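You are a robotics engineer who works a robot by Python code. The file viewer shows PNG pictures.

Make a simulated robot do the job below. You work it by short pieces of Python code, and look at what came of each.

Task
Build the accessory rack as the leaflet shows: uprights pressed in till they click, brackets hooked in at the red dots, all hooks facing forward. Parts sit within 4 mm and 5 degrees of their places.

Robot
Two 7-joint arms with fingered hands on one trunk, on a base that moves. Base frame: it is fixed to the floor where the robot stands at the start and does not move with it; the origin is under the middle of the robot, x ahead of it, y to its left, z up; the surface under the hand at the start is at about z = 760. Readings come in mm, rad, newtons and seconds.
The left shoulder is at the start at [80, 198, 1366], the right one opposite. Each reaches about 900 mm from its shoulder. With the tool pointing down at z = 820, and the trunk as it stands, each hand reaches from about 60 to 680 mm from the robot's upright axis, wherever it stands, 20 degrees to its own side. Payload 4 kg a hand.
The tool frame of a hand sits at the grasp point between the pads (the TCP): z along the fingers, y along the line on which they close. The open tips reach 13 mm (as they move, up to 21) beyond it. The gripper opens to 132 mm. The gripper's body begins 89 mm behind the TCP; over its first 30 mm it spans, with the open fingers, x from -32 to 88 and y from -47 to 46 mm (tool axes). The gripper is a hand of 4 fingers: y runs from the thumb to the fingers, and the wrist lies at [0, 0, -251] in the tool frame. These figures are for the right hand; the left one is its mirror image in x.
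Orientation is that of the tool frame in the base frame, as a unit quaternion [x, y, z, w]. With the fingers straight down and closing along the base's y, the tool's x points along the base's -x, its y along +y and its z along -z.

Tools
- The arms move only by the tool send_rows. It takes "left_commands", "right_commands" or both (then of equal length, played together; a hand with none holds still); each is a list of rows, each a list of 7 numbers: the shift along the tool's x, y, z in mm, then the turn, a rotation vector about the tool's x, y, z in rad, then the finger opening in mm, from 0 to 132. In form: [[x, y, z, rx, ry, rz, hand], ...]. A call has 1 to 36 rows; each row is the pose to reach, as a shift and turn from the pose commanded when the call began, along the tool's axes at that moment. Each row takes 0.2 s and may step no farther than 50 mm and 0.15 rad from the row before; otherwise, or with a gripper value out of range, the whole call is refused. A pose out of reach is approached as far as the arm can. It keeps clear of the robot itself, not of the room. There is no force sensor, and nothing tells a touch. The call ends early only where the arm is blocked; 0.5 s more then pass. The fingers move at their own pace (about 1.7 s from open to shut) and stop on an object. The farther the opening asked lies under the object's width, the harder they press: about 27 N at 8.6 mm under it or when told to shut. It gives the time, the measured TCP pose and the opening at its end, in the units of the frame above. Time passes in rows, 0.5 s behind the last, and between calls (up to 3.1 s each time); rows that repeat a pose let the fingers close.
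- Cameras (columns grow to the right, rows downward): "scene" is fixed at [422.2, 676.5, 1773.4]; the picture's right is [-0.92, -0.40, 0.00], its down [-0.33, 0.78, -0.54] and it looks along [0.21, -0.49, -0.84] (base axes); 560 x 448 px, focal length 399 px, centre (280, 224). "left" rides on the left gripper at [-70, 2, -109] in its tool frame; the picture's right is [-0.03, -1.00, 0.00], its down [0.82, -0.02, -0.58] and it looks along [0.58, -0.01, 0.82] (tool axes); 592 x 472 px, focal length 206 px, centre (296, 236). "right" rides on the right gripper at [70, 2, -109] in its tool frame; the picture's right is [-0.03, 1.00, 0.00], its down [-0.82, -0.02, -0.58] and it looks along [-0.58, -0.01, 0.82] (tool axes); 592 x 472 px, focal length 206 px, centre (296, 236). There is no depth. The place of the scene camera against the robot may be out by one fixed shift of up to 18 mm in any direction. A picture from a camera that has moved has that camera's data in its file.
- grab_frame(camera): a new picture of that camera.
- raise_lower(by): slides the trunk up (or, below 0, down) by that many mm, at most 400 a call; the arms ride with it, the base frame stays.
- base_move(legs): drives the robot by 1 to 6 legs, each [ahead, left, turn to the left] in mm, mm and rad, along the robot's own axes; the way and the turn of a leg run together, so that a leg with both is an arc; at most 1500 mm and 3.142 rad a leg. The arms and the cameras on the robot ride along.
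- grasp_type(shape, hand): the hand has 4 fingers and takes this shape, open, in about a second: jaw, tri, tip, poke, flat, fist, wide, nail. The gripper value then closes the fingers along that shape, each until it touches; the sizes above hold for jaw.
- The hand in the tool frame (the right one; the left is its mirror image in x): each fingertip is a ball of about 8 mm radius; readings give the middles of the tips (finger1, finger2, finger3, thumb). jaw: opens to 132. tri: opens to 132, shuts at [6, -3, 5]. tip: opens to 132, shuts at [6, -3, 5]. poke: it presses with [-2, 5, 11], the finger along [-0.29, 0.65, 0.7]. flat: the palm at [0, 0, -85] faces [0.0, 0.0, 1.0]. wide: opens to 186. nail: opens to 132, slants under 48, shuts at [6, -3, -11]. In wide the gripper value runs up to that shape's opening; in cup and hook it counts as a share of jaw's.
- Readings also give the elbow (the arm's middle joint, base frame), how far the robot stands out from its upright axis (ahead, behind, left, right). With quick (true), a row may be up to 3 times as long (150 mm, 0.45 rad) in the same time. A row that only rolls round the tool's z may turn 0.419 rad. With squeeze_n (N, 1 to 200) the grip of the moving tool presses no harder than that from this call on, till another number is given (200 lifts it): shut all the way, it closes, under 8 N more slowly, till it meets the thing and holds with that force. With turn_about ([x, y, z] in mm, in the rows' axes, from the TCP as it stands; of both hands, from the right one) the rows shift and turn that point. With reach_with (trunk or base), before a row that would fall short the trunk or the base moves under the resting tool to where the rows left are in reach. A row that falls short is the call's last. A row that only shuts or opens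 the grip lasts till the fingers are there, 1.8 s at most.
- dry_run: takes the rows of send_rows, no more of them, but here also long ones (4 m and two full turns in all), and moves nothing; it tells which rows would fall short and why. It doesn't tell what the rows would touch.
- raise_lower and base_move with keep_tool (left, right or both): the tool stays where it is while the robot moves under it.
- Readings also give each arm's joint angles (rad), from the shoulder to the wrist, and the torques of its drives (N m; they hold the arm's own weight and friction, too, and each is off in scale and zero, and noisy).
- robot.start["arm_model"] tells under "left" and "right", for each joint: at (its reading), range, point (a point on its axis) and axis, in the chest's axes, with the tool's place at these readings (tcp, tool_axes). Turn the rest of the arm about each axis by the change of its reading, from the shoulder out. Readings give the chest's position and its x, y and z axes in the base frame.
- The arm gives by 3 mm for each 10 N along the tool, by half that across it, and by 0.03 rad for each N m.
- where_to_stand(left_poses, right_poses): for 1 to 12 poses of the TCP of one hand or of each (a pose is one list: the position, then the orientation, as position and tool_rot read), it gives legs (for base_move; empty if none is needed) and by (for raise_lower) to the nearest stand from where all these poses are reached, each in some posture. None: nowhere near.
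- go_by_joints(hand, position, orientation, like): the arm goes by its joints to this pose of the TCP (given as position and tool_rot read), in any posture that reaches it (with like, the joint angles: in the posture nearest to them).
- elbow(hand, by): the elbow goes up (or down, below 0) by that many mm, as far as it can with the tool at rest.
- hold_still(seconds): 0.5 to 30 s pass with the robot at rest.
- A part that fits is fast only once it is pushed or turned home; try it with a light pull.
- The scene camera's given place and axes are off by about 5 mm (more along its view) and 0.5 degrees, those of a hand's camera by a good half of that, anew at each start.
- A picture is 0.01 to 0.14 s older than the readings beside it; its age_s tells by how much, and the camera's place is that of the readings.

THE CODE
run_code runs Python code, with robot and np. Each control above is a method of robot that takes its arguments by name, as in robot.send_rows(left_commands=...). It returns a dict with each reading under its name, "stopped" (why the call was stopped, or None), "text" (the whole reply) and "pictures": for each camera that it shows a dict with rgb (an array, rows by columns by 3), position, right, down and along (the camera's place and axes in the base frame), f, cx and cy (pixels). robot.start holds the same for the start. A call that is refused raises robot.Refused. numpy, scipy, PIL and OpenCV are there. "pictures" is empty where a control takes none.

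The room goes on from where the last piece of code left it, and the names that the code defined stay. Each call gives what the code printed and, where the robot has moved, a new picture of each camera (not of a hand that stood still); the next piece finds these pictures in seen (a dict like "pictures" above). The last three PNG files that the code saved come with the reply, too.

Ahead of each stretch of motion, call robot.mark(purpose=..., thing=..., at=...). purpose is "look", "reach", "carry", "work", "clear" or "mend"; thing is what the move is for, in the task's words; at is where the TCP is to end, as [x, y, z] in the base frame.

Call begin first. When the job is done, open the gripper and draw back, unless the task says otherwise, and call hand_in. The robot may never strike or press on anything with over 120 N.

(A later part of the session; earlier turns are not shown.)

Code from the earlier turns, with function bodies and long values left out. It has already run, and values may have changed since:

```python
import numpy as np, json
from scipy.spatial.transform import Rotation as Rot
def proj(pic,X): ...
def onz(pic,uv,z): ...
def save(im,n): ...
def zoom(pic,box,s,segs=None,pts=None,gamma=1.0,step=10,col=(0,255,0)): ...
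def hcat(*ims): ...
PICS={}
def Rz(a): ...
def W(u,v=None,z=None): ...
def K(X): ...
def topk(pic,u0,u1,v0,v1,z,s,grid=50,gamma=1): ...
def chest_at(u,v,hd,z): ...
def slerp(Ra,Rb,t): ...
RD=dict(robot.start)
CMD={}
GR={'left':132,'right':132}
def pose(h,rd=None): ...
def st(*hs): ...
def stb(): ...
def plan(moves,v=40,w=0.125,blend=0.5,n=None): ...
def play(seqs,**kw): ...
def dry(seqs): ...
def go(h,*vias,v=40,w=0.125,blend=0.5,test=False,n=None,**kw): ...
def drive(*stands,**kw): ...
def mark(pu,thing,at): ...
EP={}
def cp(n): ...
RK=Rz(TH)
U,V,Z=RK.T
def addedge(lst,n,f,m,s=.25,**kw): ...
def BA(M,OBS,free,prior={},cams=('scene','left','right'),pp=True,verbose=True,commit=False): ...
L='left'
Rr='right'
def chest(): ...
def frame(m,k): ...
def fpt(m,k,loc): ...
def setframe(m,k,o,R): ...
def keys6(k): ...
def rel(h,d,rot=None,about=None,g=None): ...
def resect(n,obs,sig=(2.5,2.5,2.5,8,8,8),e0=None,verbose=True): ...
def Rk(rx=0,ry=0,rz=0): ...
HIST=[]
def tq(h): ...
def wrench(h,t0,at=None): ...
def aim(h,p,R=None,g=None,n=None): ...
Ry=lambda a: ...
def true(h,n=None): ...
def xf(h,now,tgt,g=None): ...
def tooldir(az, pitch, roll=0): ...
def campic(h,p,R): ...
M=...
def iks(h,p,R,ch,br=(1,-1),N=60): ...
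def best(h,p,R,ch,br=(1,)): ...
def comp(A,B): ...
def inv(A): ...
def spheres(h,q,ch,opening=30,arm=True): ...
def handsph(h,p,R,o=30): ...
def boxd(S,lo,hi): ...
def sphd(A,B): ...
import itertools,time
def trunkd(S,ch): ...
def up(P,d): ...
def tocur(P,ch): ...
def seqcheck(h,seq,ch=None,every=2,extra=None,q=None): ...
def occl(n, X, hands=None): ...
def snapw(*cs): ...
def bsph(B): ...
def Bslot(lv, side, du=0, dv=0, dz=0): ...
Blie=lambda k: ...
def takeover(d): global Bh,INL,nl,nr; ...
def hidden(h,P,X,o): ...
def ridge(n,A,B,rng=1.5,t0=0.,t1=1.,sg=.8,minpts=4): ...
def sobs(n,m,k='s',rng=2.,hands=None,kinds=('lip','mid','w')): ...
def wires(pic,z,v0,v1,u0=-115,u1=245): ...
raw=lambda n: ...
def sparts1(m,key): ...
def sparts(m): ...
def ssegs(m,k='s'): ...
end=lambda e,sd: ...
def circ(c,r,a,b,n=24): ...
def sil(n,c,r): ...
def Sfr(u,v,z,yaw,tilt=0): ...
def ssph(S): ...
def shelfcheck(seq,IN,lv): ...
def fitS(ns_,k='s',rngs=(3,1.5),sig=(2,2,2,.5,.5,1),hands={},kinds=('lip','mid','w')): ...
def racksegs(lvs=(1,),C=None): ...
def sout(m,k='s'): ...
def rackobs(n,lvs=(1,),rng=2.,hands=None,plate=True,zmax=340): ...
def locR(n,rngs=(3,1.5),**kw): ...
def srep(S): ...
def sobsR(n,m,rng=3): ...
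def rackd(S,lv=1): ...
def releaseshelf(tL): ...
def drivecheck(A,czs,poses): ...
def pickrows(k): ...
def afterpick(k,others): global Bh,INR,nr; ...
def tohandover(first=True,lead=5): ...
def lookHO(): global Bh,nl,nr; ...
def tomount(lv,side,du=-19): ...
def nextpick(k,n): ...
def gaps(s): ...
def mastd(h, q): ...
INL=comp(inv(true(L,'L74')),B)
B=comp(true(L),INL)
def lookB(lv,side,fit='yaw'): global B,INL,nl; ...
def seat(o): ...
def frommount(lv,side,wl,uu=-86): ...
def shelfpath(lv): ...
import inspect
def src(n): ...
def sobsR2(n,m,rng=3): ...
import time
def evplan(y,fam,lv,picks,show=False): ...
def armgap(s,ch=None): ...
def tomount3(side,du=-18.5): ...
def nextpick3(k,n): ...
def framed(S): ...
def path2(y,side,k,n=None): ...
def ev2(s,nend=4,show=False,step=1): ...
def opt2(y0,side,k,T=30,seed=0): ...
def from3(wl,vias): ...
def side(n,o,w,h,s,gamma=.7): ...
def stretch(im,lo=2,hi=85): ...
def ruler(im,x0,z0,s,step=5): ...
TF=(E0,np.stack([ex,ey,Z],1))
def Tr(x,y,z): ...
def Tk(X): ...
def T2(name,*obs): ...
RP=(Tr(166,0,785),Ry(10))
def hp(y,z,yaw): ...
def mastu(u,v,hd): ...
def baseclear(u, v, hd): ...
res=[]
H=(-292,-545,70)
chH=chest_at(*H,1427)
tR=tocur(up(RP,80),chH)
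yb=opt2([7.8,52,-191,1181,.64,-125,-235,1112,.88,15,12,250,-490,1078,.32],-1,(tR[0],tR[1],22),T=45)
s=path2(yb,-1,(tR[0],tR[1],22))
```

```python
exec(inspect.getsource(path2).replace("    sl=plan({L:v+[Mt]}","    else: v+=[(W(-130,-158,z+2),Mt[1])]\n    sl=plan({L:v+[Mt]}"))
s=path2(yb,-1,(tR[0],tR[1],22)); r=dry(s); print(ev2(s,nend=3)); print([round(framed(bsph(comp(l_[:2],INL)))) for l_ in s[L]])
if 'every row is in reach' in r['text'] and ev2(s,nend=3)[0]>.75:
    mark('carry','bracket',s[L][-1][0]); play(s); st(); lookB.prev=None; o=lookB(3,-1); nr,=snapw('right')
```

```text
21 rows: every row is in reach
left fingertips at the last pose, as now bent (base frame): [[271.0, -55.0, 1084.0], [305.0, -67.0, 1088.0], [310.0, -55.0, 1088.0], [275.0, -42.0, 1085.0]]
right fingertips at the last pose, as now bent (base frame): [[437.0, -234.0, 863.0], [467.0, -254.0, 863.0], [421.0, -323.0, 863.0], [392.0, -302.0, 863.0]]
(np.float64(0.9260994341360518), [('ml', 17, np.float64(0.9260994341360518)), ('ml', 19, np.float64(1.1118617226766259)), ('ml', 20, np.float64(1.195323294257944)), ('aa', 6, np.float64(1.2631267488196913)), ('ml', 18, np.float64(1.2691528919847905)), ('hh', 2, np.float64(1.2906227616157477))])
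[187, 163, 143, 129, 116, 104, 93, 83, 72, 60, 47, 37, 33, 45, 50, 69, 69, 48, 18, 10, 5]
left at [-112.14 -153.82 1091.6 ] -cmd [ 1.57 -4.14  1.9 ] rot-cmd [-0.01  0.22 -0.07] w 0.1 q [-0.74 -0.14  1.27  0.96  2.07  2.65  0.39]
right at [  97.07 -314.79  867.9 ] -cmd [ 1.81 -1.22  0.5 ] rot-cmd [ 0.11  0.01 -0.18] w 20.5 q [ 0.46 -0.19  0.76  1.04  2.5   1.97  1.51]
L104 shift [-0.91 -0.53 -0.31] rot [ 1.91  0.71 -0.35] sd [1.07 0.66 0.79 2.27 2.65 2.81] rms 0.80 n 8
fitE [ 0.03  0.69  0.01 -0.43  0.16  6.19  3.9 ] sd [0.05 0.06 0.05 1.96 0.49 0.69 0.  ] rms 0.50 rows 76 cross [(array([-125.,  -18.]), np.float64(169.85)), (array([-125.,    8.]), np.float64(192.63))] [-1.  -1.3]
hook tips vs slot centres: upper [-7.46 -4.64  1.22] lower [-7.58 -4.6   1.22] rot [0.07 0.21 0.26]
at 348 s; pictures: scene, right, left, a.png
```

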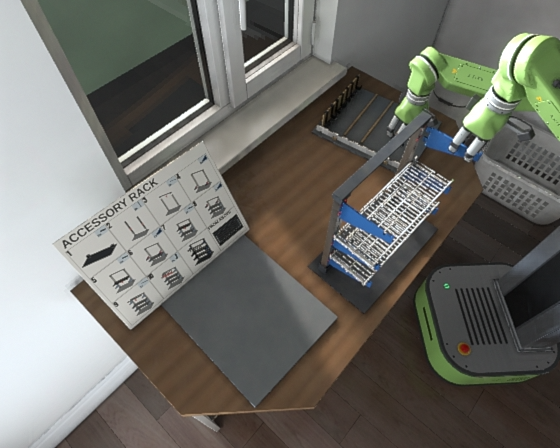

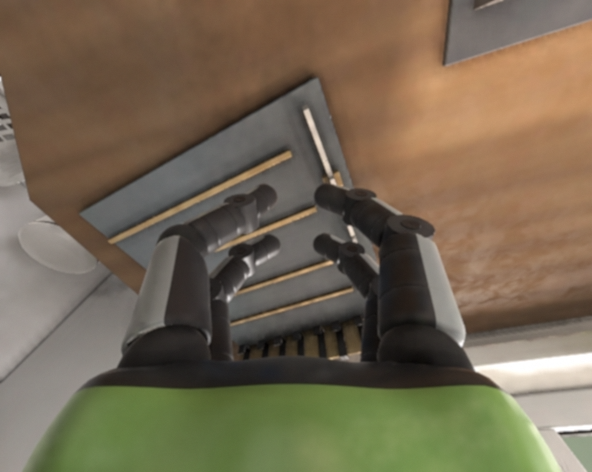

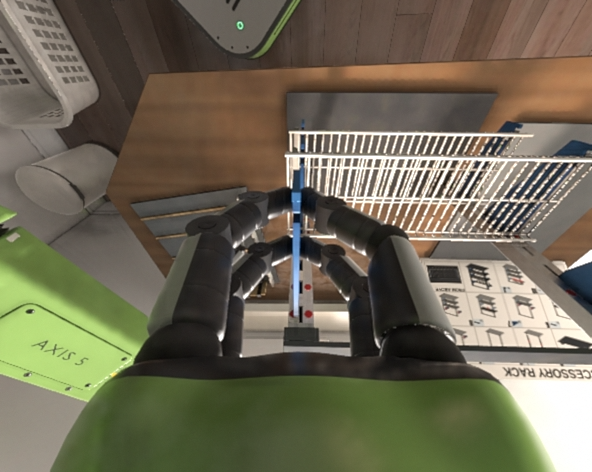

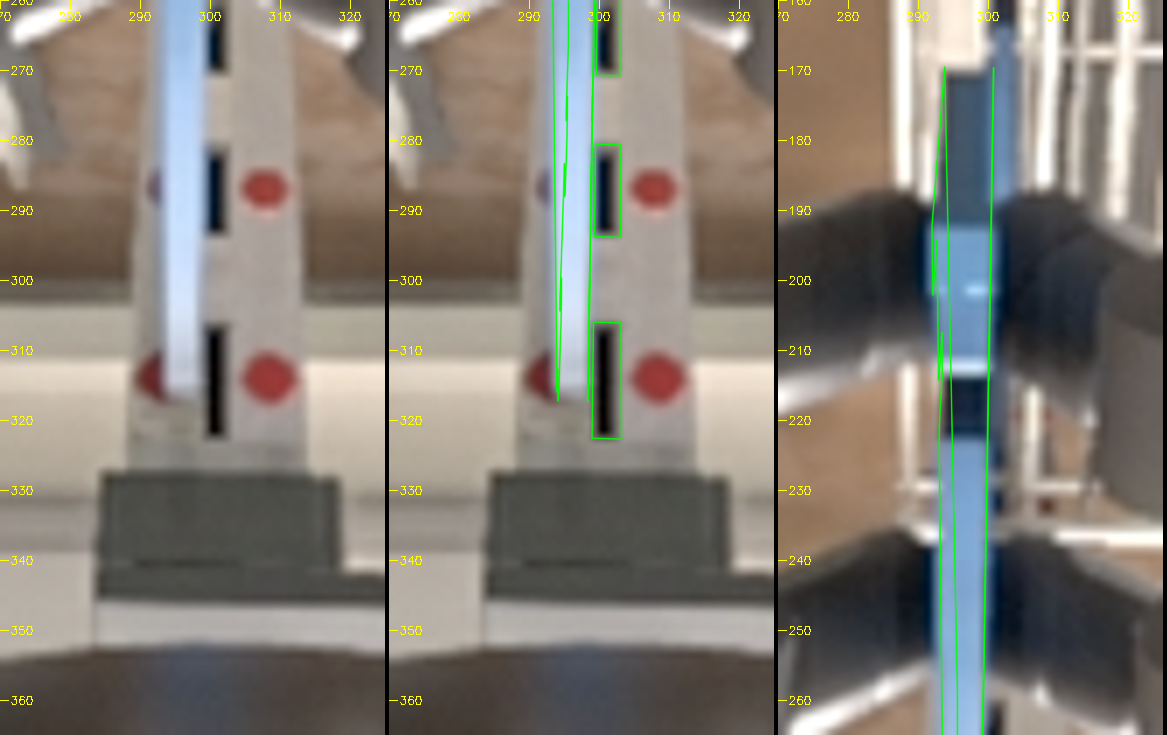

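```python
t0=tq(L); P=xf(L,B,Bslot(3,-1,-13.3)); mark('work','bracket',P[0]+U*13); go(L,P,n=3); st(L); o=lookB(3,-1); print(wrench(L,t0))
```

```text
left at [-107.79 -146.17 1089.4 ] -cmd [ 0.75 -1.58  1.28] rot-cmd [0.06 0.43 0.18] w 0.1 q [-0.73 -0.11  1.25  0.93  2.1   2.62  0.4 ]
L105 shift [-0.39 -2.05  0.59] rot [ 2.69  0.16 -1.6 ] sd [0.99 0.66 0.77 1.75 2.65 2.82] rms 0.97 n 10
fitE [ 0.02 -0.13  0.01 -0.38  0.13 -1.07  3.9 ] sd [0.05 0.06 0.05 1.96 0.49 0.66 0.  ] rms 0.32 rows 76 cross [(array([-125.,  -18.]), np.float64(169.78)), (array([-125.,    8.]), np.float64(192.58))] [-0.5 -0.8]
hook tips vs slot centres: upper [-1.73  0.63  0.57] lower [-1.86  0.68  0.57] rot [0.1  0.22 0.08]
(array([ 4.25,  1.14, -0.52]), array([-0.38,  0.53, -0.03]))
at 349 s; pictures: scene, left, a.png
```

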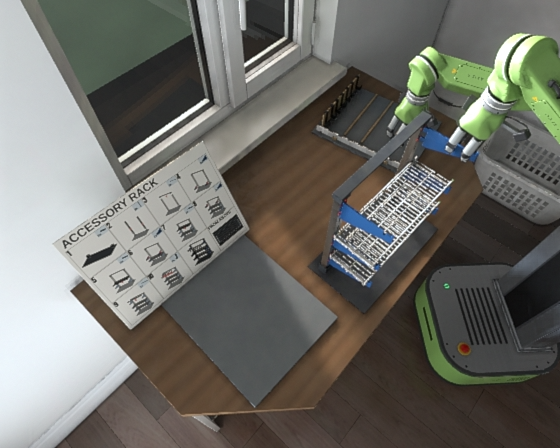

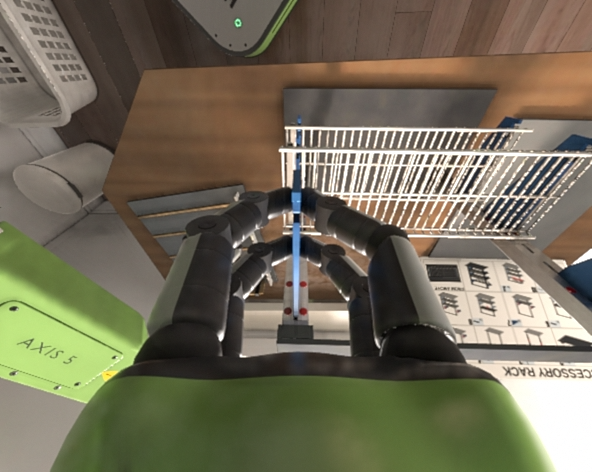

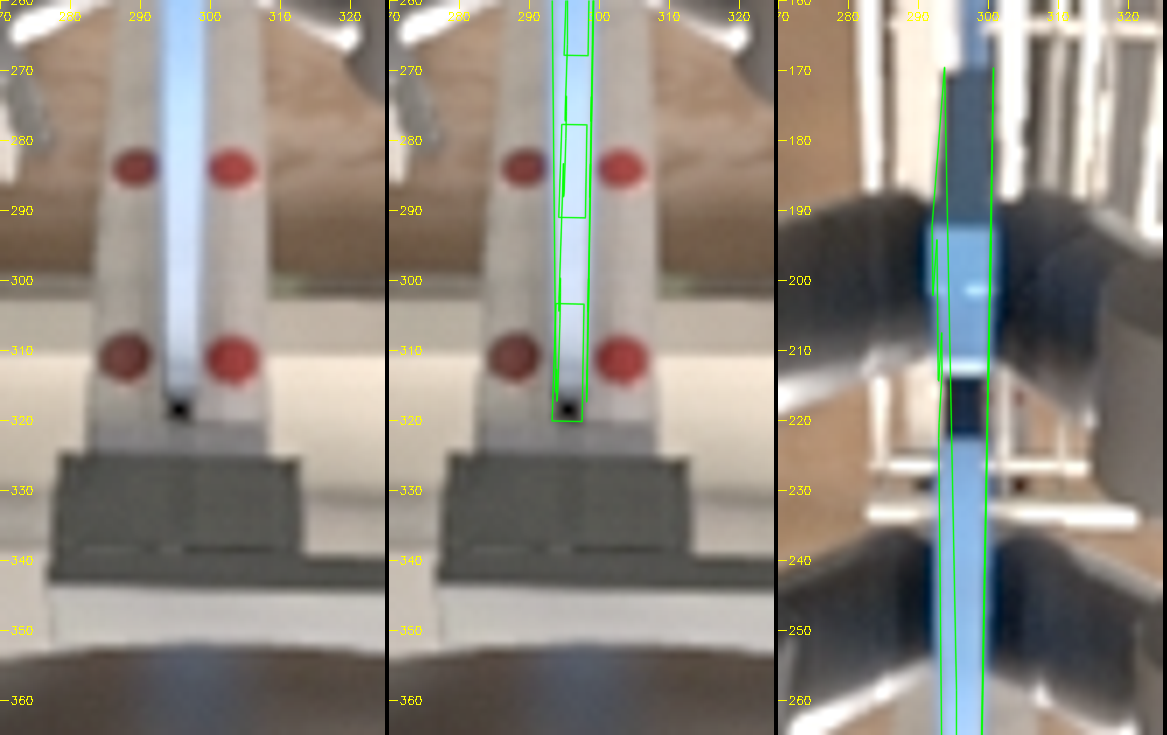

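```python
play({L:[(*rel(L,d)[:2],0) for d in([.8,-.65,-.4],[4,-.65,-.5],[6.5,-.65,-.5])]}); st(L); print(wrench(L,t0)); o=lookB(3,-1)
```

```text
left at [-100.55 -148.53 1089.6 ] -cmd [ 1.5  -3.29  1.98] rot-cmd [ 0.04 -0.15  0.19] w 0.1 q [-0.73 -0.09  1.22  0.94  2.11  2.6   0.42]
(array([3.37, 1.55, 0.16]), array([-0.41,  0.61, -0.05]))
L106 shift [-1.33 -1.41  0.32] rot [ 1.55  0.96 -1.02] sd [1.01 0.63 0.81 1.58 2.6  2.83] rms 1.00 n 10
fitE [ 0.02 -0.07  0.01 -0.41  0.14  0.48  3.9 ] sd [0.05 0.06 0.05 1.96 0.49 0.68 0.  ] rms 0.31 rows 73 cross [(array([-125.,  -18.]), np.float64(169.86)), (array([-125.,    8.]), np.float64(192.69))] [-0.6 -0.9]
hook tips vs slot centres: upper [3.82 0.08 1.04] lower [3.97 0.11 1.04] rot [ 0.05 -0.28  0.19]
at 350 s; pictures: scene, left, a.png
```

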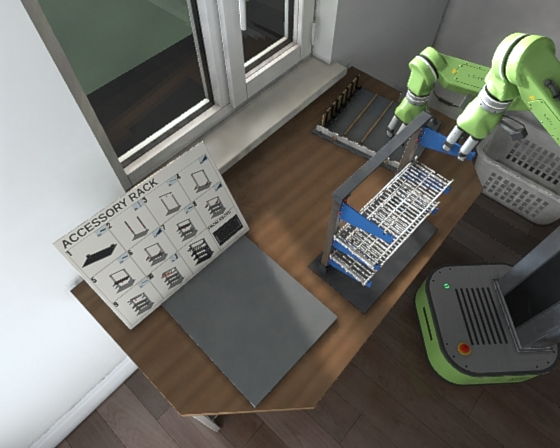

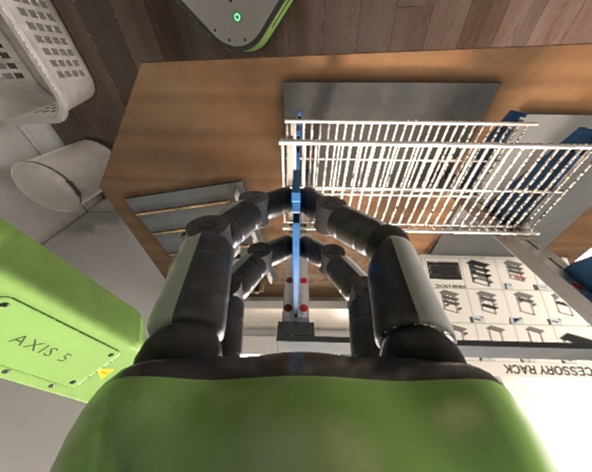

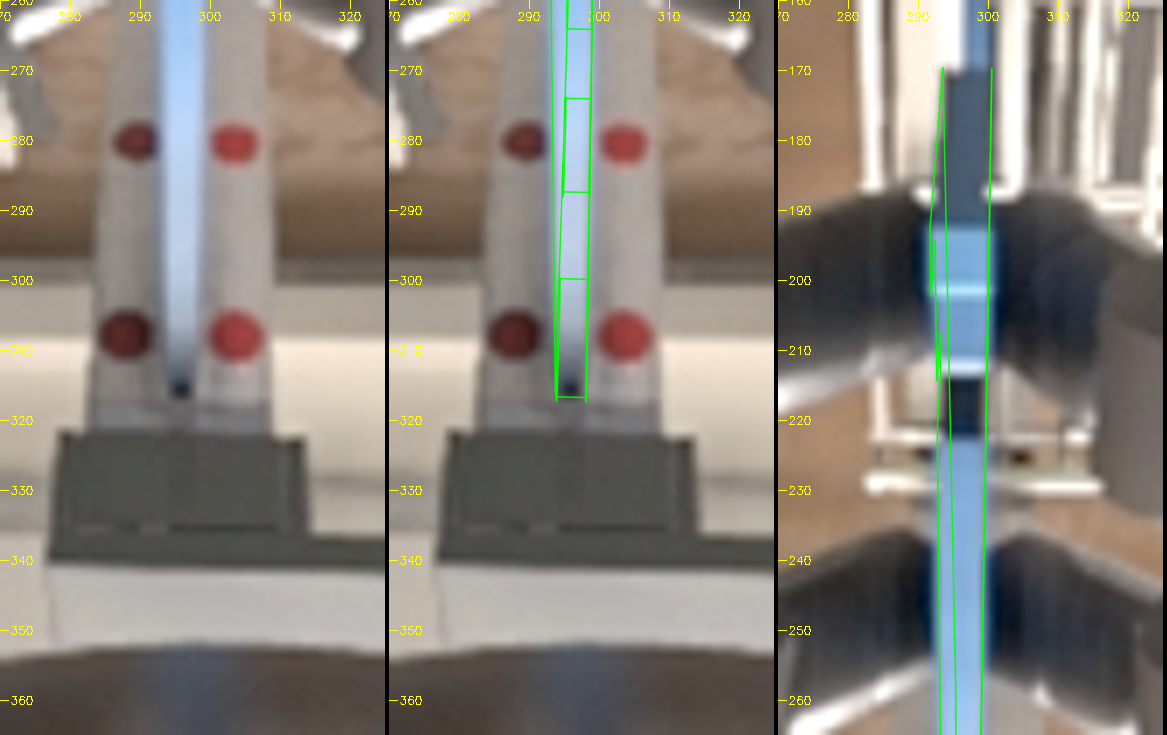

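```python
seat([o[0]+[.5,0,0],o[1]]); o=lookB(3,-1); B3r=B
```

```text
left at [ -94.61 -148.18 1079.2 ] -cmd [ 3.35 -2.93  2.13] rot-cmd [ 0.17 -0.26  0.17] w 0.1 q [-0.73 -0.06  1.16  0.95  2.14  2.56  0.45]
(array([-2.87,  1.36, -1.78]), array([-0.23,  0.51, -0.02]))
L107 shift [-0.52 -0.71  0.97] rot [-2.83  0.58 -0.73] sd [0.96 0.61 0.69 1.63 2.63 2.84] rms 0.92 n 12
fitE [-0.   -0.11 -0.   -0.25 -0.07 -1.5   3.9 ] sd [0.05 0.06 0.05 1.96 0.49 0.69 0.  ] rms 0.37 rows 71 cross [(array([-125.,  -18.]), np.float64(170.05)), (array([-125.,    8.]), np.float64(192.02))] [-1.4  1.6]
hook tips vs slot centres: upper [11.28  0.22 -8.28] lower [11.51  0.16 -8.28] rot [-0.11 -0.43  0.1 ]
at 352 s; pictures: scene, left, a.png
```

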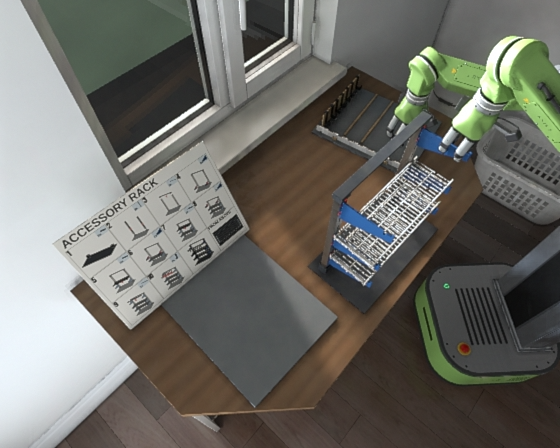

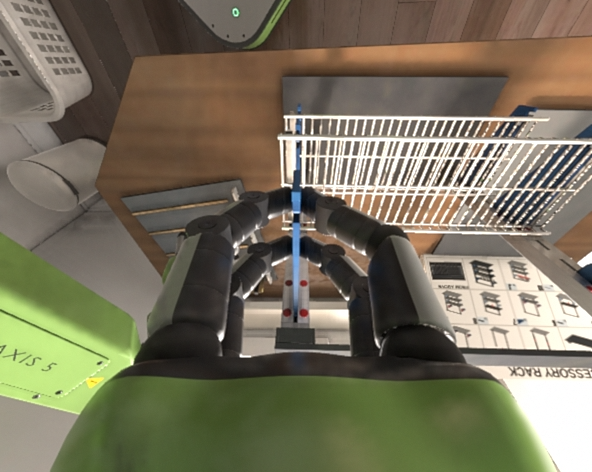

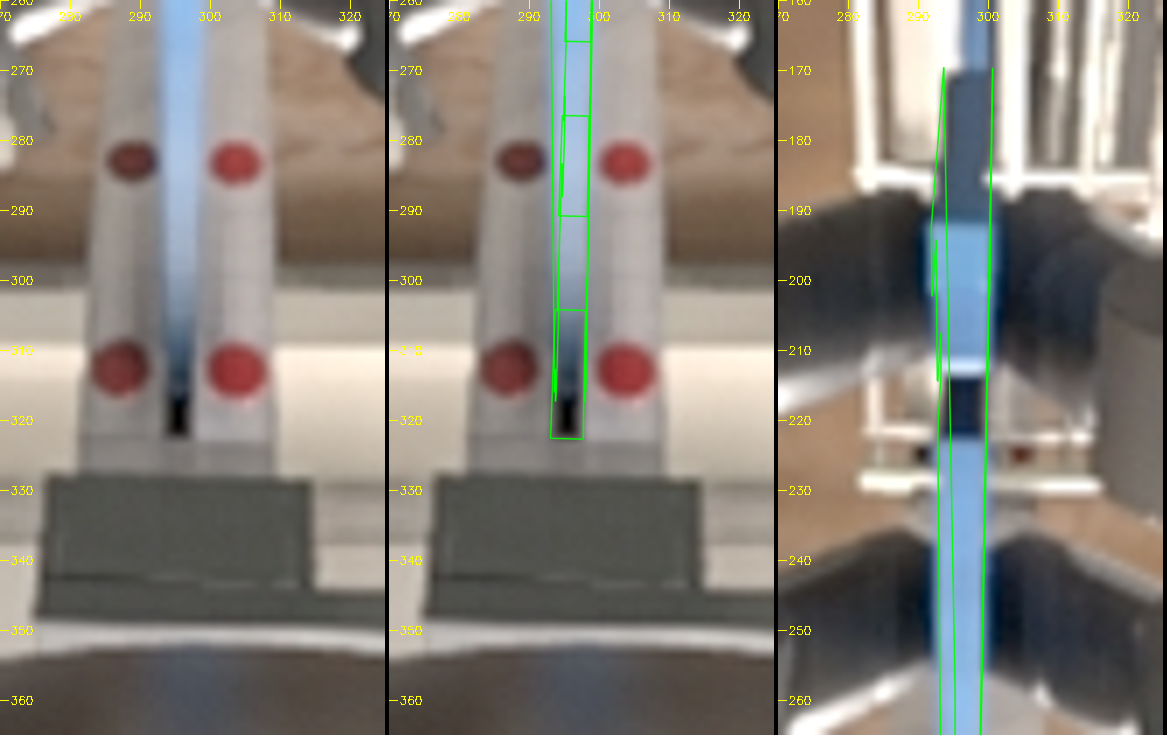

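```python
q0L=np.array(RD['left_joint angles'])
SRs=[spheres(Rr,best(Rr,W(u,v,z),Ry(90),chH)[0],chH,30) for u,v,z in((-112,-94,1105),(-112,0,1105),(-112,94,1105),(-135,0,1140))]
OBST=np.vstack(SRs+[np.array([[*W(-125,v,z),22] for v in range(-160,161,20) for z in(1060,1090,1130)])])
TG=[W(-114,v,z) for v in(-150,-112,-56,0,56,112,150) for z in(1100,1070)]
def evobs(y,show=False):
    P=(W(y[:3]),tooldir(*y[3:6])); q,m=best(L,*P,chH)
    if q is None: return -9
    S=spheres(L,q,chH,y[6]); c=campic(L,*P); sc=[m/.25,mastd(L,q)/35,sphd(S,OBST)/45,min(boxd(S,[-135,-170,760],[20,170,984]),framed(S))/45,(abs(q[5])-.15)/.3,(trunkd(S[8:],chH)+58)/35]
    pr=proj(c,np.array(TG)); ok=np.array([not hidden(L,P,X,y[6]) for X in TG])&(pr[:,0]>8)&(pr[:,0]<584)&(pr[:,1]>8)&(pr[:,1]<345)&((np.array(TG)-c['position'])@c['along']>0)
    rs_=[min(np.linalg.norm(proj(c,X+Z)-proj(c,X)),np.linalg.norm(proj(c,X+V)-proj(c,X))) for X in TG]
    if show: print(y.round(1).tolist(),'q',q.round(2),'sc',np.round(sc,2),'cam',K(c['position']).round(),'res',np.round(rs_[::2],2),pr[::2].round().tolist(),ok.astype(int))
    return min(min(sc),1)*3+ok.mean()*4+min(rs_)+.5*np.mean(rs_)-.12*np.abs(q-q0L).sum()
YO=[]
for seed,y in enumerate(([-250,20,1150,20,65,0,30],[-230,60,1080,20,50,0,132],[-220,40,1030,30,80,170,30],[-230,0,1100,40,70,0,30])):
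    rng=np.random.default_rng(seed); y=np.array(y,float); fy=evobs(y); t_=time.time()
    while time.time()-t_<14:
        z=y+rng.normal(size=7)*[20,25,20,8,8,10,0]*rng.uniform(.15,1.5 if fy>0 else 4)*(rng.random(7)<.5); fz=evobs(z)
        if fz>fy: y,fy=z,fz
    print(round(fy,2)); evobs(y,True); YO.append(y)
```

```text
8.03
[-206.4, -11.5, 1017.7, -3.3, 77.3, 5.0, 30.0] q [ 0.35 -0.19  1.02  0.52 -2.42  1.92  2.21] sc [1.77 1.66 1.   1.39 5.89 4.16] cam [-297.  -11. 1110.] res [1.58 1.58 1.58 1.59 1.59 1.59 1.59] [[496.0, 12.0], [436.0, 18.0], [348.0, 26.0], [259.0, 34.0], [171.0, 42.0], [82.0, 50.0], [22.0, 55.0]] [1 1 1 1 1 1 1 1 1 1 1 1 1 1]
8.04
[-215.2, 22.1, 1032.3, -0.5, 65.9, 3.2, 132.0] q [ 0.33 -0.19  1.19  0.47 -2.57  1.84  2.41] sc [1.16 1.6  1.03 1.76 5.65 4.39] cam [-286.   20. 1140.] res [1.75 1.73 1.71 1.69 1.67 1.65 1.64] [[584.0, 9.0], [518.0, 12.0], [421.0, 16.0], [326.0, 21.0], [232.0, 25.0], [139.0, 29.0], [77.0, 32.0]] [1 1 1 1 1 1 1 1 1 1 1 1 1 1]
8.07
[-239.0, -30.1, 1128.8, -0.5, 118.4, 181.2, 30.0] q [ 0.37 -0.01  0.34  1.02 -1.81  2.1  -0.92] sc [3.03 2.52 1.03 3.36 6.51 3.56] cam [-301.  -30. 1016.] res [1.29 1.3  1.3  1.3  1.3  1.3  1.3 ] [[142.0, 65.0], [192.0, 66.0], [264.0, 67.0], [337.0, 67.0], [410.0, 68.0], [482.0, 69.0], [532.0, 69.0]] [1 1 1 1 1 1 1 1 1 1 1 1 1 1]
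88214.21
[-216.4, 17.0, 1038.8, 67.0, 76.6, 20.9, 30.0] q [-0.27 -0.66  0.66  1.58  2.35  0.39 -1.32] sc [1.98 1.95 0.58 1.29 0.79 2.15] cam [-230.  -75. 1128.] res [ 40.06 733.45   9.5    2.67   1.24   0.71   0.52] [[-1033.0, 257.0], [5749.0, -834.0], [762.0, -32.0], [480.0, 14.0], [379.0, 30.0], [327.0, 38.0], [304.0, 42.0]] [0 0 0 0 0 0 1 1 1 1 1 1 1 1]
at 352 s; pictures: none, as the robot has not moved
```

```python
def evobs(y,show=False):
    P=(W(y[:3]),tooldir(*y[3:6])); Q,mg=iks(L,*P,chH,(1,))
    if not len(Q): return -9
    mg=np.where(Q[:,4]>.8,mg,-1); q,m=Q[mg.argmax()],mg.max()
    if m<0: return -8
    S=spheres(L,q,chH,y[6]); c=campic(L,*P); sc=[m/.2,mastd(L,q)/35,sphd(S,OBST)/40,min(boxd(S,[-135,-170,760],[20,170,984]),framed(S))/45,(abs(q[5])-.15)/.3,(trunkd(S[8:],chH)+58)/35]
    pr=proj(c,np.array(TG)); ok=np.array([not hidden(L,P,X,y[6]) for X in TG])&(pr[:,0]>8)&(pr[:,0]<584)&(pr[:,1]>8)&(pr[:,1]<345)&((np.array(TG)-c['position'])@c['along']>0)
    rs_=np.array([min(1.5,np.linalg.norm(proj(c,X+Z)-proj(c,X)),np.linalg.norm(proj(c,X+V)-proj(c,X))) for X in TG])*ok
    if show: print(y.round(1).tolist(),'q',q.round(2),'sc',np.round(sc,2),'cam',K(c['position']).round(),'res',np.round(rs_[::2],2),pr[::2].round().tolist(),ok.astype(int))
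    return min(min(sc),1)*4+ok.mean()*4+min(rs_)+.5*np.mean(rs_)-.12*np.abs(q-q0L).sum()
YO=[]
for seed,y in enumerate(([-260,20,1100,30,50,180,30],[-250,60,1080,30,45,180,132],[-240,0,1050,40,55,90,30],[-240,0,1040,30,55,0,30],[-250,20,1100,30,50,-90,30])):
    rng=np.random.default_rng(seed); y=np.array(y,float); fy=evobs(y); t_=time.time()
    while time.time()-t_<13:
        z=y+rng.normal(size=7)*[20,25,20,8,8,12,0]*rng.uniform(.15,1.5 if fy>0 else 4)*(rng.random(7)<.5); fz=evobs(z)
        if fz>fy: y,fy=z,fz
    print(round(fy,2)); evobs(y,True); YO.append(y)
```

```text
8.56
[-250.4, 13.1, 1310.0, 39.6, 49.5, 195.4, 30.0] q [ 0.17 -0.07  1.1   1.72  2.66  2.57 -0.  ] sc [1.02 1.75 1.   6.24 8.06 4.53] cam [-359.  -55. 1329.] res [1.   0.91 0.81 0.73 0.66 0.59 0.52] [[18.0, 44.0], [78.0, 59.0], [148.0, 76.0], [203.0, 90.0], [246.0, 100.0], [281.0, 109.0], [302.0, 114.0]] [1 1 1 1 1 1 1 1 1 1 1 1 1 1]
8.61
[-269.3, 38.8, 1130.4, 27.0, 20.5, 233.5, 132.0] q [ 0.1  -0.1   1.19  1.11  2.41  2.54 -1.08] sc [1.63 1.45 1.09 4.   7.96 4.3 ] cam [-364.   53. 1217.] res [0.65 0.68 0.71 0.72 0.73 0.77 0.8 ] [[213.0, 336.0], [236.0, 325.0], [271.0, 309.0], [308.0, 291.0], [347.0, 273.0], [388.0, 254.0], [417.0, 240.0]] [1 1 1 1 1 1 1 1 1 1 1 1 1 1]
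8.84
[-311.0, 31.9, 1184.5, 24.9, 31.2, 19.8, 30.0] q [ 0.29 -0.19  1.28  1.23  2.57  2.64  2.49] sc [1.12 1.52 2.15 5.46 8.29 4.44] cam [-301.   12. 1312.] res [1.49 1.39 1.26 1.13 1.06 0.98 0.92] [[577.0, 14.0], [523.0, 14.0], [448.0, 13.0], [381.0, 12.0], [319.0, 11.0], [262.0, 10.0], [226.0, 9.0]] [1 1 1 1 1 1 1 1 1 1 1 1 1 1]
8.63
[-271.2, -81.5, 1100.9, 84.3, 47.5, -10.4, 30.0] q [-0.52 -0.72  0.79  2.07  2.04  1.8  -1.33] sc [2.14 3.32 1.09 3.16 5.49 1.87] cam [-289. -114. 1225.] res [1.5  1.48 1.26 1.1  0.96 0.85 0.78] [[524.0, 345.0], [514.0, 286.0], [500.0, 211.0], [489.0, 146.0], [479.0, 89.0], [471.0, 39.0], [465.0, 9.0]] [1 1 1 1 1 1 1 1 1 1 1 1 1 1]
8.29
[-270.7, -2.5, 1165.7, 27.7, 35.3, -99.8, 30.0] q [ 0.19 -0.14  0.87  1.72  2.58  2.64 -1.52] sc [1.12 1.49 1.   4.61 8.3  3.79] cam [-368.   24. 1246.] res [0.57 0.6  0.61 0.63 0.66 0.72 0.77] [[283.0, 304.0], [296.0, 286.0], [317.0, 257.0], [340.0, 226.0], [365.0, 191.0], [392.0, 153.0], [413.0, 125.0]] [1 1 1 1 1 1 1 1 1 1 1 1 1 1]
at 352 s; pictures: none, as the robot has not moved
```

```python
y=YO[1].copy(); fy=evobs(y); rng=np.random.default_rng(11); t_=time.time()
while time.time()-t_<30:
    z=y+rng.normal(size=7)*[20,25,20,8,8,12,0]*rng.uniform(.1,1.)*(rng.random(7)<.6); fz=evobs(z)
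    if fz>fy and z[2]<1150: y,fy=z,fz
print(fy); evobs(y,True); yo=y
OB_=(W(yo[:3]),tooldir(*yo[3:6])); tL=tocur(OB_,chH); print(K(tL[0]))
a=CMD[L]; p=a[0]+U*3.; first=[(p,a[1],24)]*3; CMD[L]=(p,a[1]); GR[L]=24
sl=first+plan({L:[(p+Z*46,a[1],24),(W(-150,-70,1132),slerp(a[1],tL[1],.3),24),(*tL,132)]})[L]; CMD[L]=a; GR[L]=0
s={L:sl}; r=dry(s); seqcheck(L,sl,every=1)
print([round(min(boxd(handsph(L,*r_[:2],r_[2]),[-133,sd*150-2,1036],[-7,sd*150+2,1101]) for sd in(1,-1))) for r_ in sl],[round(mastd(L,best(L,*P[:2],chest())[0])) for P in sl])
TOPZ=1102; drivecheck(H,[1427],{L:(tL,132),Rr:(CMD[Rr],22)}); TOPZ=984
```

```text
8.615855622970876
[-268.5, 39.2, 1130.3, 26.9, 20.4, 233.5, 132.0] q [ 0.09 -0.1   1.19  1.11  2.41  2.54 -1.08] sc [1.61 1.47 1.07 3.99 7.96 4.32] cam [-363.   53. 1217.] res [0.66 0.68 0.71 0.72 0.74 0.77 0.8 ] [[213.0, 336.0], [236.0, 325.0], [271.0, 309.0], [308.0, 291.0], [347.0, 273.0], [388.0, 254.0], [417.0, 240.0]] [1 1 1 1 1 1 1 1 1 1 1 1 1 1]
[-216.32  155.23 1134.89]
15 rows: every row is in reach
left fingertips at the last pose, as now bent (base frame): [[287.0, 281.0, 1126.0], [298.0, 248.0, 1135.0], [310.0, 253.0, 1138.0], [298.0, 287.0, 1130.0]]
1 [ -95. -145. 1077.] [-0.72 -0.08  1.22  0.88  2.2   2.49  0.49] m 0.37 frame 58 low 1062
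2 [ -95. -145. 1077.] [-0.72 -0.08  1.22  0.88  2.2   2.49  0.49] m 0.37 frame 58 low 1062
3 [ -95. -145. 1077.] [-0.72 -0.08  1.22  0.88  2.2   2.49  0.49] m 0.37 frame 58 low 1062
4 [ -95. -145. 1092.] [-0.72 -0.1   1.32  0.79  2.2   2.49  0.49] m 0.34 frame 58 low 1077
5 [ -98. -141. 1117.] [-0.71 -0.08  1.36  0.81  2.09  2.62  0.37] m 0.24 frame 61 low 1102
6 [-116. -116. 1127.] [-0.66 -0.21  1.52  0.78  2.13  2.57  0.27] m 0.14 frame 78 low 1111
7 [-137.  -85. 1130.] [-0.58 -0.29  1.49  0.94  2.07  2.65  0.03] m 0.17 frame 96 low 1114
8 [-154.  -52. 1132.] [-0.49 -0.31  1.41  1.1   2.01  2.74 -0.23] m 0.13 frame 96 low 1111
9 [-166.  -17. 1133.] [-0.39 -0.34  1.43  1.12  2.09  2.66 -0.35] m 0.20 frame 103 low 1109
10 [-176.   19. 1133.] [-0.28 -0.34  1.42  1.12  2.17  2.61 -0.49] m 0.24 frame 108 low 1106
11 [-187.   55. 1134.] [-0.18 -0.31  1.39  1.12  2.25  2.57 -0.63] m 0.27 frame 115 low 1104
12 [-197.   91. 1134.] [-0.08 -0.26  1.34  1.12  2.31  2.55 -0.79] m 0.32 frame 122 low 1102
13 [-208.  126. 1135.] [ 0.02 -0.18  1.27  1.11  2.37  2.54 -0.95] m 0.33 frame 130 low 1100
14 [-214.  148. 1135.] [ 0.08 -0.12  1.21  1.11  2.4   2.54 -1.05] m 0.32 frame 136 low 1098
15 [-216.  155. 1135.] [ 0.09 -0.1   1.19  1.11  2.41  2.54 -1.08] m 0.32 frame 138 low 1098
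[5, 5, 5, 5, 5, 15, 37, 32, 67, 61, 43, 42, 46, 55, 59] [89, 89, 89, 91, 88, 96, 94, 83, 72, 58, 43, 30, 32, 46, 51]
left [51, 52, 54, 59, 65, 71, 78, 87, 95, 93]
right [108, 108, 110, 112, 116, 122, 128, 134, 140, 140]
at 352 s; pictures: scene
```

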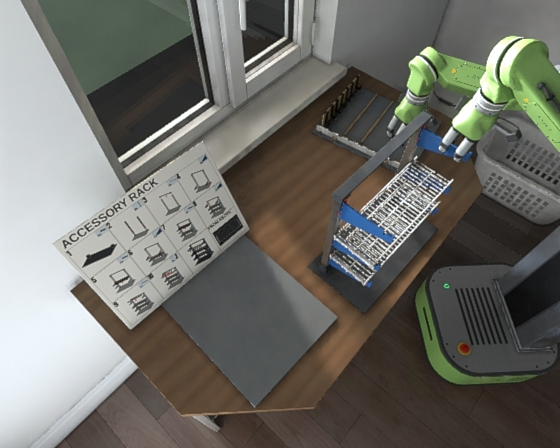

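```python
hh=[h_ for h_ in HIST if 'right_position' in h_ and np.linalg.norm(K(np.array(h_['right_position']))-[15.4,-633.4,960.5])<2][0]
c=campic(Rr,*pose(Rr,hh))
for uv in((280,39),(200,100),(110,170)): print('panel foot',K(onz(c,uv,0)).round())
print('table corner',K(onz(c,(278,117),761)).round(),K(onz(c,(60,209),761)).round())
x,y_,hd=hh['robot x, y, heading']; Rb=Rz(hd)
for z in(200,300):
    print(z,[ (Rb.T@(onz(c,uv,z)-[x,y_,0]))[:2].round().tolist() for uv in((372,55),(378,85),(398,135),(420,149),(450,142),(490,110),(395,10))])
for uv in((368,50),(375,25)): print('low rim',(Rb.T@(onz(c,uv,60)-[x,y_,0]))[:2].round())
print([ (h_['stands out']) for h_ in HIST if 'stands out' in h_][:3], np.min([h_['stands out'] for h_ in HIST if 'stands out' in h_],0))
```

```text
panel foot [  77. -606.    0.]
panel foot [ 488. -536.    0.]
panel foot [1211. -408.    0.]
table corner [  40. -626.  761.] [ 489. -609.  761.]
200 [[197.0, -204.0], [217.0, -117.0], [229.0, 102.0], [180.0, 227.0], [75.0, 279.0], [-65.0, 239.0], [106.0, -252.0]]
300 [[207.0, -237.0], [224.0, -160.0], [235.0, 33.0], [192.0, 143.0], [100.0, 189.0], [-24.0, 154.0], [127.0, -279.0]]
low rim [ 188. -181.]
low rim [ 141. -224.]
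[[567.0, 275.0, 289.0, 411.0], [572.0, 275.0, 289.0, 411.0], [572.0, 275.0, 290.0, 411.0]] [459. 275. 275. 275.]
at 352 s; pictures: none, as the robot has not moved
```

```python
mark('clear','bracket',tL[0]); play(s); st(L)
mark('reach','hook rail',up(RP,80)[0]); r=drive(H); print(r.get('stopped')); stb(); st()
nr,nl,ns=snapw('right','left','scene')
save(zoom(cp(nl),(190,170,450,360),5,racksegs((2,3))),'a.png')
```

```text
left at [-215.05  152.03 1137.1 ] -cmd [ 1.27 -3.2   2.21] rot-cmd [-0.14  0.04  0.37] w 130.8 q [ 0.08 -0.19  1.43  0.89  2.51  2.39 -0.98]
None
base [-297.75 -549.67] hd 69.6 chest z 1428.2 t 358.4 {'left': 'L107', 'right': 'R56', 'scene': 'S41'}
left at [-258.13   38.4  1136.5 ] -cmd [0. 0. 0.] rot-cmd [0. 0. 0.] w 130.8 q [ 0.08 -0.19  1.43  0.89  2.51  2.39 -0.99]
right at [ 209.29 -269.61  866.  ] -cmd [0. 0. 0.] rot-cmd [0. 0. 0.] w 20.5 q [ 0.46 -0.19  0.76  1.04  2.49  1.98  1.51]
at 358 s; pictures: scene, right, left, a.png
```

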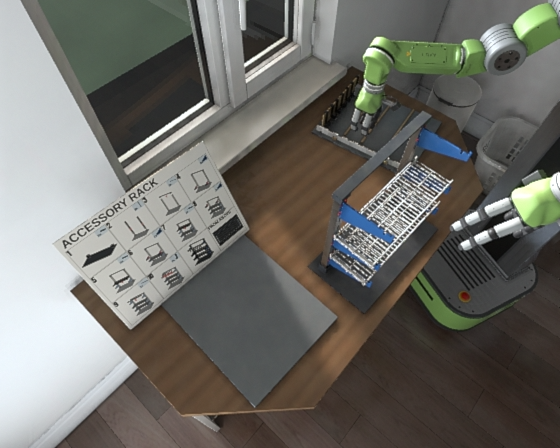

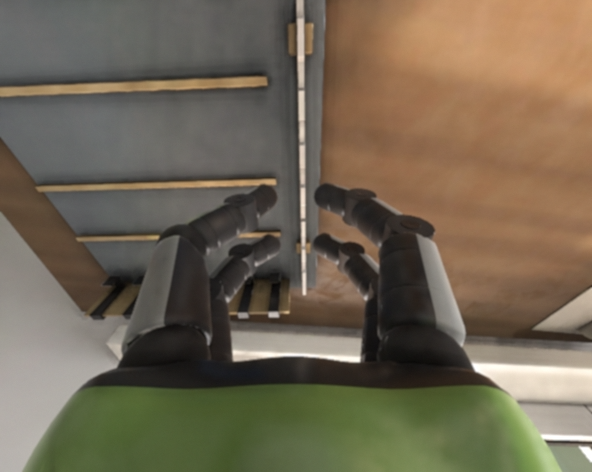

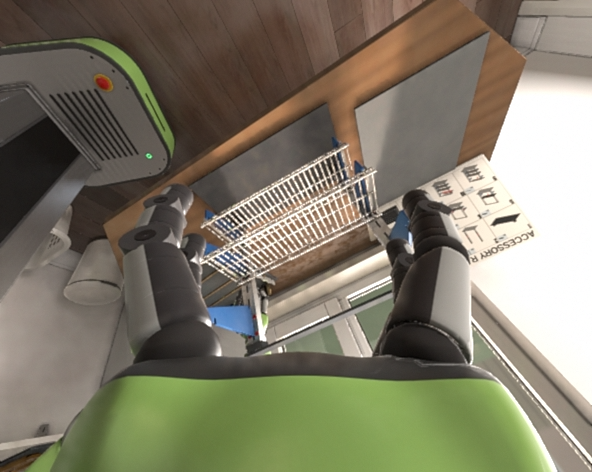

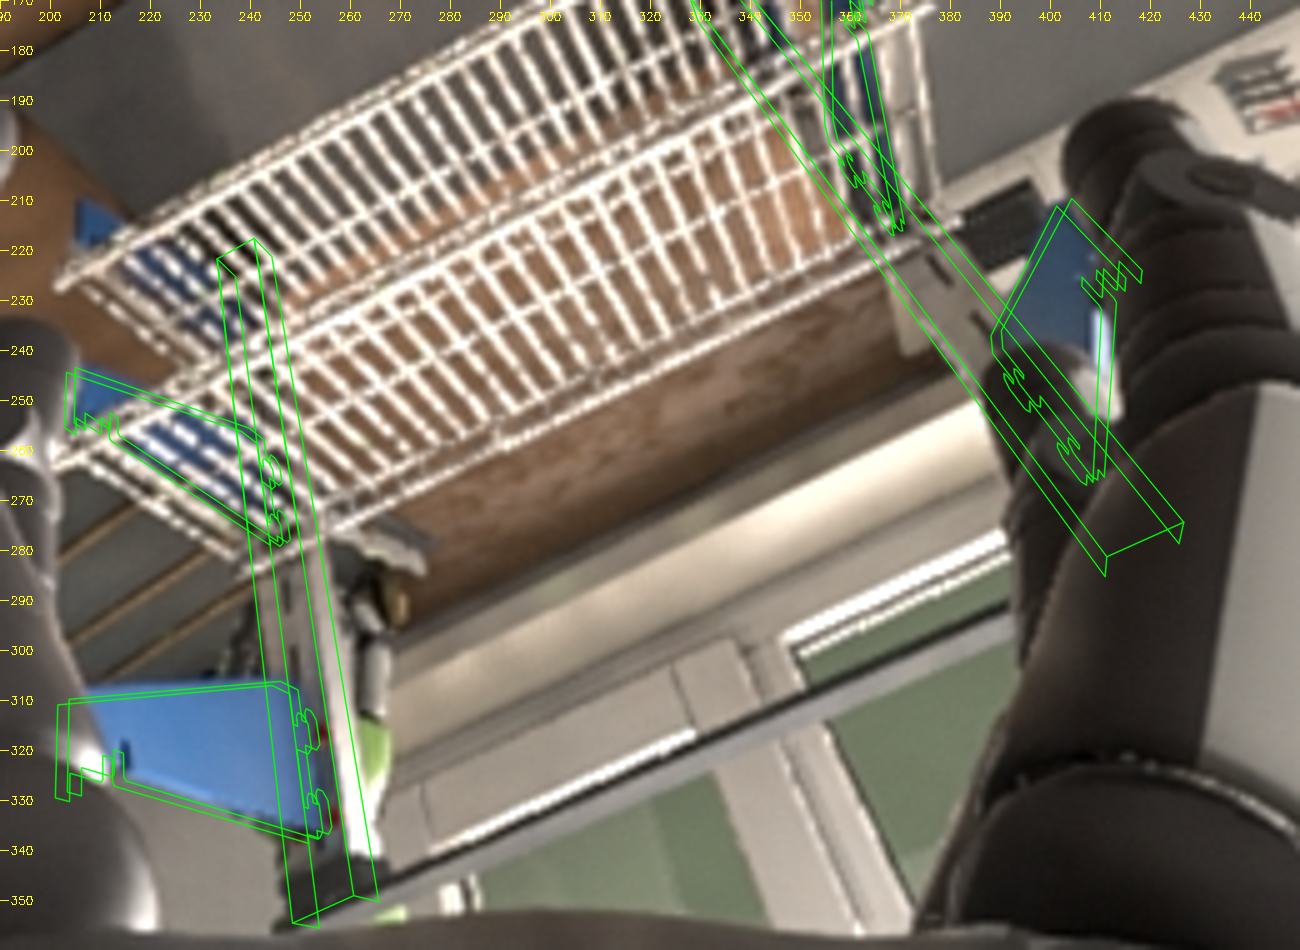

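```python
setframe(M,'w',Tr(166,0,790),TF[1]); M.update(wL=334.,wT=4.,wH=22.,wP=37.4,wN=16.,wD=4.)
def wflats(m):
    xs=[-m['wL']/2+1.5]+[j*m['wP']+sd*m['wN']/2 for j in range(-3,4) for sd in(-1,1)]+[m['wL']/2-1.5]
    return [(xs[i],xs[i+1],-m['wD']*(i%2)) for i in range(15)]
def wprof(m):
    P=[]
    for a,b,z in wflats(m): P+=[(a,z),(b,z)]
    l,h=m['wL']/2,m['wH']; P+=[(l,-2),(l,-h)]
    for c in(150,-150): P+=[(c+4.6,-h),(c+2.3,-h+2.5),(c+2.3,-h+6),(c-2.3,-h+6),(c-2.3,-h+2.5),(c-4.6,-h)]
    return P+[(-l,-h),(-l,-2)]
def wsegs(m=M,sides=(1,-1),F=None):
    o,R=F or frame(m,'w'); P=wprof(m); f=lambda p,sd:o+R@[p[0],sd*m['wT']/2,p[1]]
    return [(f(P[i-1],sd),f(P[i],sd)) for i in range(len(P)) for sd in sides]+[(f(p,1),f(p,-1)) for p in P[:30]]
def wobs(n,m,rng=2,hands=None,cross=True,s=.3):
    ob=[]; c=cp(n); o,R=frame(m,'w'); cl=R.T@(c['position']-o); Hh=345 if n[0]!='S' else 440
    def vis(X): q=proj(c,X); return 4<q[0]<c['rgb'].shape[1]-4 and 4<q[1]<Hh and (X-c['position'])@c['along']>20 and not occl(n,X,hands)
    for i in range(15):
        for sd in(1,-1):
            def f(m,i=i,sd=sd): a,b,z=wflats(m)[i]; return fpt(m,'w',[a+2,sd*m['wT']/2,z]),fpt(m,'w',[b-2,sd*m['wT']/2,z])
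            A,B_=f(m)
            if vis(A) and vis(B_):
                a,b=proj(c,A),proj(c,B_); d=b-a; nr_=np.array([-d[1],d[0]]); pol=np.sign((proj(c,A-R[:,1]*sd)-a)@nr_)
                addedge(ob,n,f,m,s=s,rng=rng,pol=pol,t0=0,t1=1)
        if cross and i%2==0:
            for e in(0,1):
                def f(m,i=i,e=e): x=wflats(m)[i][e]; return fpt(m,'w',[x,-1.2,0]),fpt(m,'w',[x,1.2,0])
                A,B_=f(m)
                if vis(A) and vis(B_) and np.linalg.norm(proj(c,A)-proj(c,B_))>2.2:
                    a,b=proj(c,A),proj(c,B_); d=b-a; nr_=np.array([-d[1],d[0]]); pol=np.sign((proj(c,A+R[:,0]*(1-2*e))-a)@nr_)
                    addedge(ob,n,f,m,s=.5,rng=rng,pol=pol,t0=0,t1=1,minpts=2)
    return ob
PP=['R46','R47','R48','R52','R53','R35','R37','R31','R23','R14','R15','R21','R26',nr]
for rg in(4,2.5,1.5):
    OB=sum([wobs(n,M,rg) for n in PP],[])
    m,rs=BA(M,OB,keys6('w')+['wL','wT','wP','wN','wD'],{'wrx':(0,.2),'wry':(0,.1),'wL':(334,2)},cams=(),pp=['R35','R37','R31','R23','R14','R15','R21','R26','R48','R53',nr],commit=(rg==1.5),verbose=rg<2); M.update(m)
print(len(OB),Tk(frame(M,'w')[0]).round(2),(RK.T@EP[nr][:3]).round(1))
save(hcat(zoom(cp(nr),(275,0,330,305),4),zoom(cp(nr),(275,0,330,305),4,wsegs()),zoom(cp('R47'),(460,70,592,295),4,wsegs(),gamma=.7)),'a.png')
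```

```text
wx=203.34(0.17) wy=-263.47(0.12) wz=790.24(0.13) wrx=0.09(0.18) wry=0.04(0.07) wrz=9.87(0.05) wL=334.54(0.42) wT=4.68(0.03) wP=37.81(0.06) wN=18.23(0.09) wD=4.01(0.04)
rms {'R14': 0.45, 'R15': 0.01, 'R21': 0.53, 'R23': 0.2, 'R26': 0.61, 'R31': 0.47, 'R35': 0.51, 'R37': 0.54, 'R46': 0.68, 'R47': 0.21, 'R48': 0.15, 'R52': 0.51, 'R53': 0.9, 'R57': 0.55}
222 [166.05  -0.7  790.24] [0.2 0.1 0.3]
at 358 s; pictures: a.png
```

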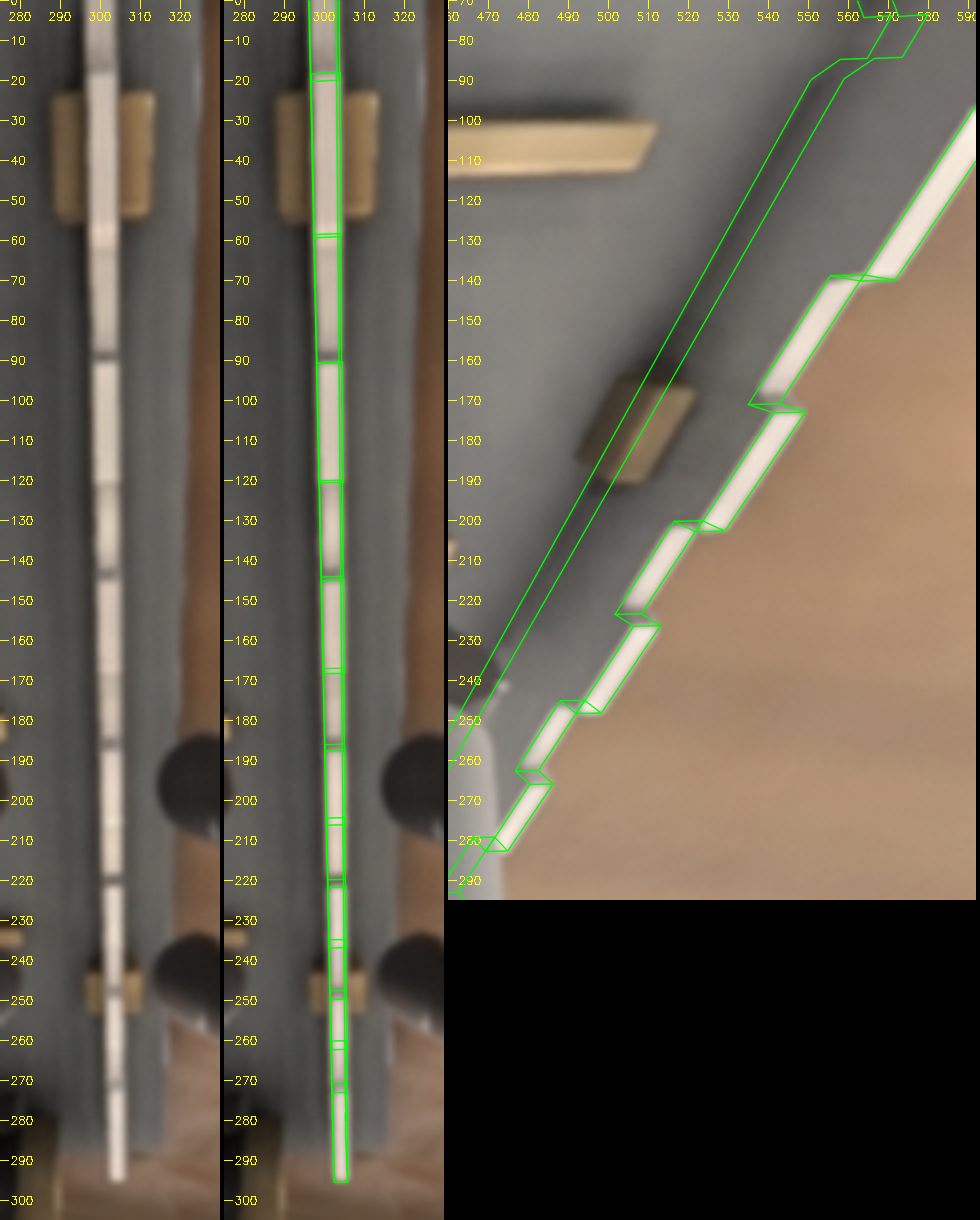

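```python
for uv in((268,80),(276,182),(280,236)): print('dowel end',Tk(onz(cp(nr),uv,775)).round(1))
GW=(np.array([0,0,-5.]),Rk().T@Ry(0))
def locW(n,rngs=(4,2,1.5),**kw):
    for rg in rngs: ob=wobs(n,M,rg,**kw); resect(n,ob,sig=(2,2,1.,4,4,4),verbose=rg==rngs[-1])
    return ob
gp=comp(frame(M,'w'),GW); print(K(gp[0]))
s=plan({Rr:[(*aim(Rr,*up(gp,22))[:2],20.5)]},v=30); r=dry(s)
mark('reach','hook rail',gp[0]); play(s); st(Rr)
nr,=snapw('right'); locW(nr); G=comp(inv(frame(M,'w')),true(Rr)); print(G[0],np.degrees(Rot.from_matrix(G[1]@GW[1].T).as_rotvec()))
save(hcat(zoom(cp(nr),(240,0,360,355),3),zoom(cp(nr),(240,0,360,355),3,wsegs())),'a.png')
```

```text
dowel end [ 91.7 -26.3 775. ]
dowel end [174.2 -27.5 775. ]
dowel end [240.9 -28.7 775. ]
[ 203.33 -263.46  785.24]
4 rows: every row is in reach
right fingertips at the last pose, as now bent (base frame): [[534.0, -245.0, 801.0], [569.0, -251.0, 802.0], [563.0, -289.0, 802.0], [527.0, -283.0, 801.0]]
right at [ 200.72 -264.22  809.3 ] -cmd [-1.74  0.02  2.78] rot-cmd [-0.12  0.08 -0.  ] w 19.7 q [ 0.44 -0.1   0.59  0.97  2.6   1.76  1.62]
R58 shift [ 0.24 -0.   -0.58] rot [ 0.26 -0.59 -0.82] sd [0.3  0.49 0.24 3.71 2.06 0.46] rms 0.61 n 39
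[-2.19 -1.01 18.28] [-0.14  0.02 -0.09]
at 360 s; pictures: scene, right, a.png
```

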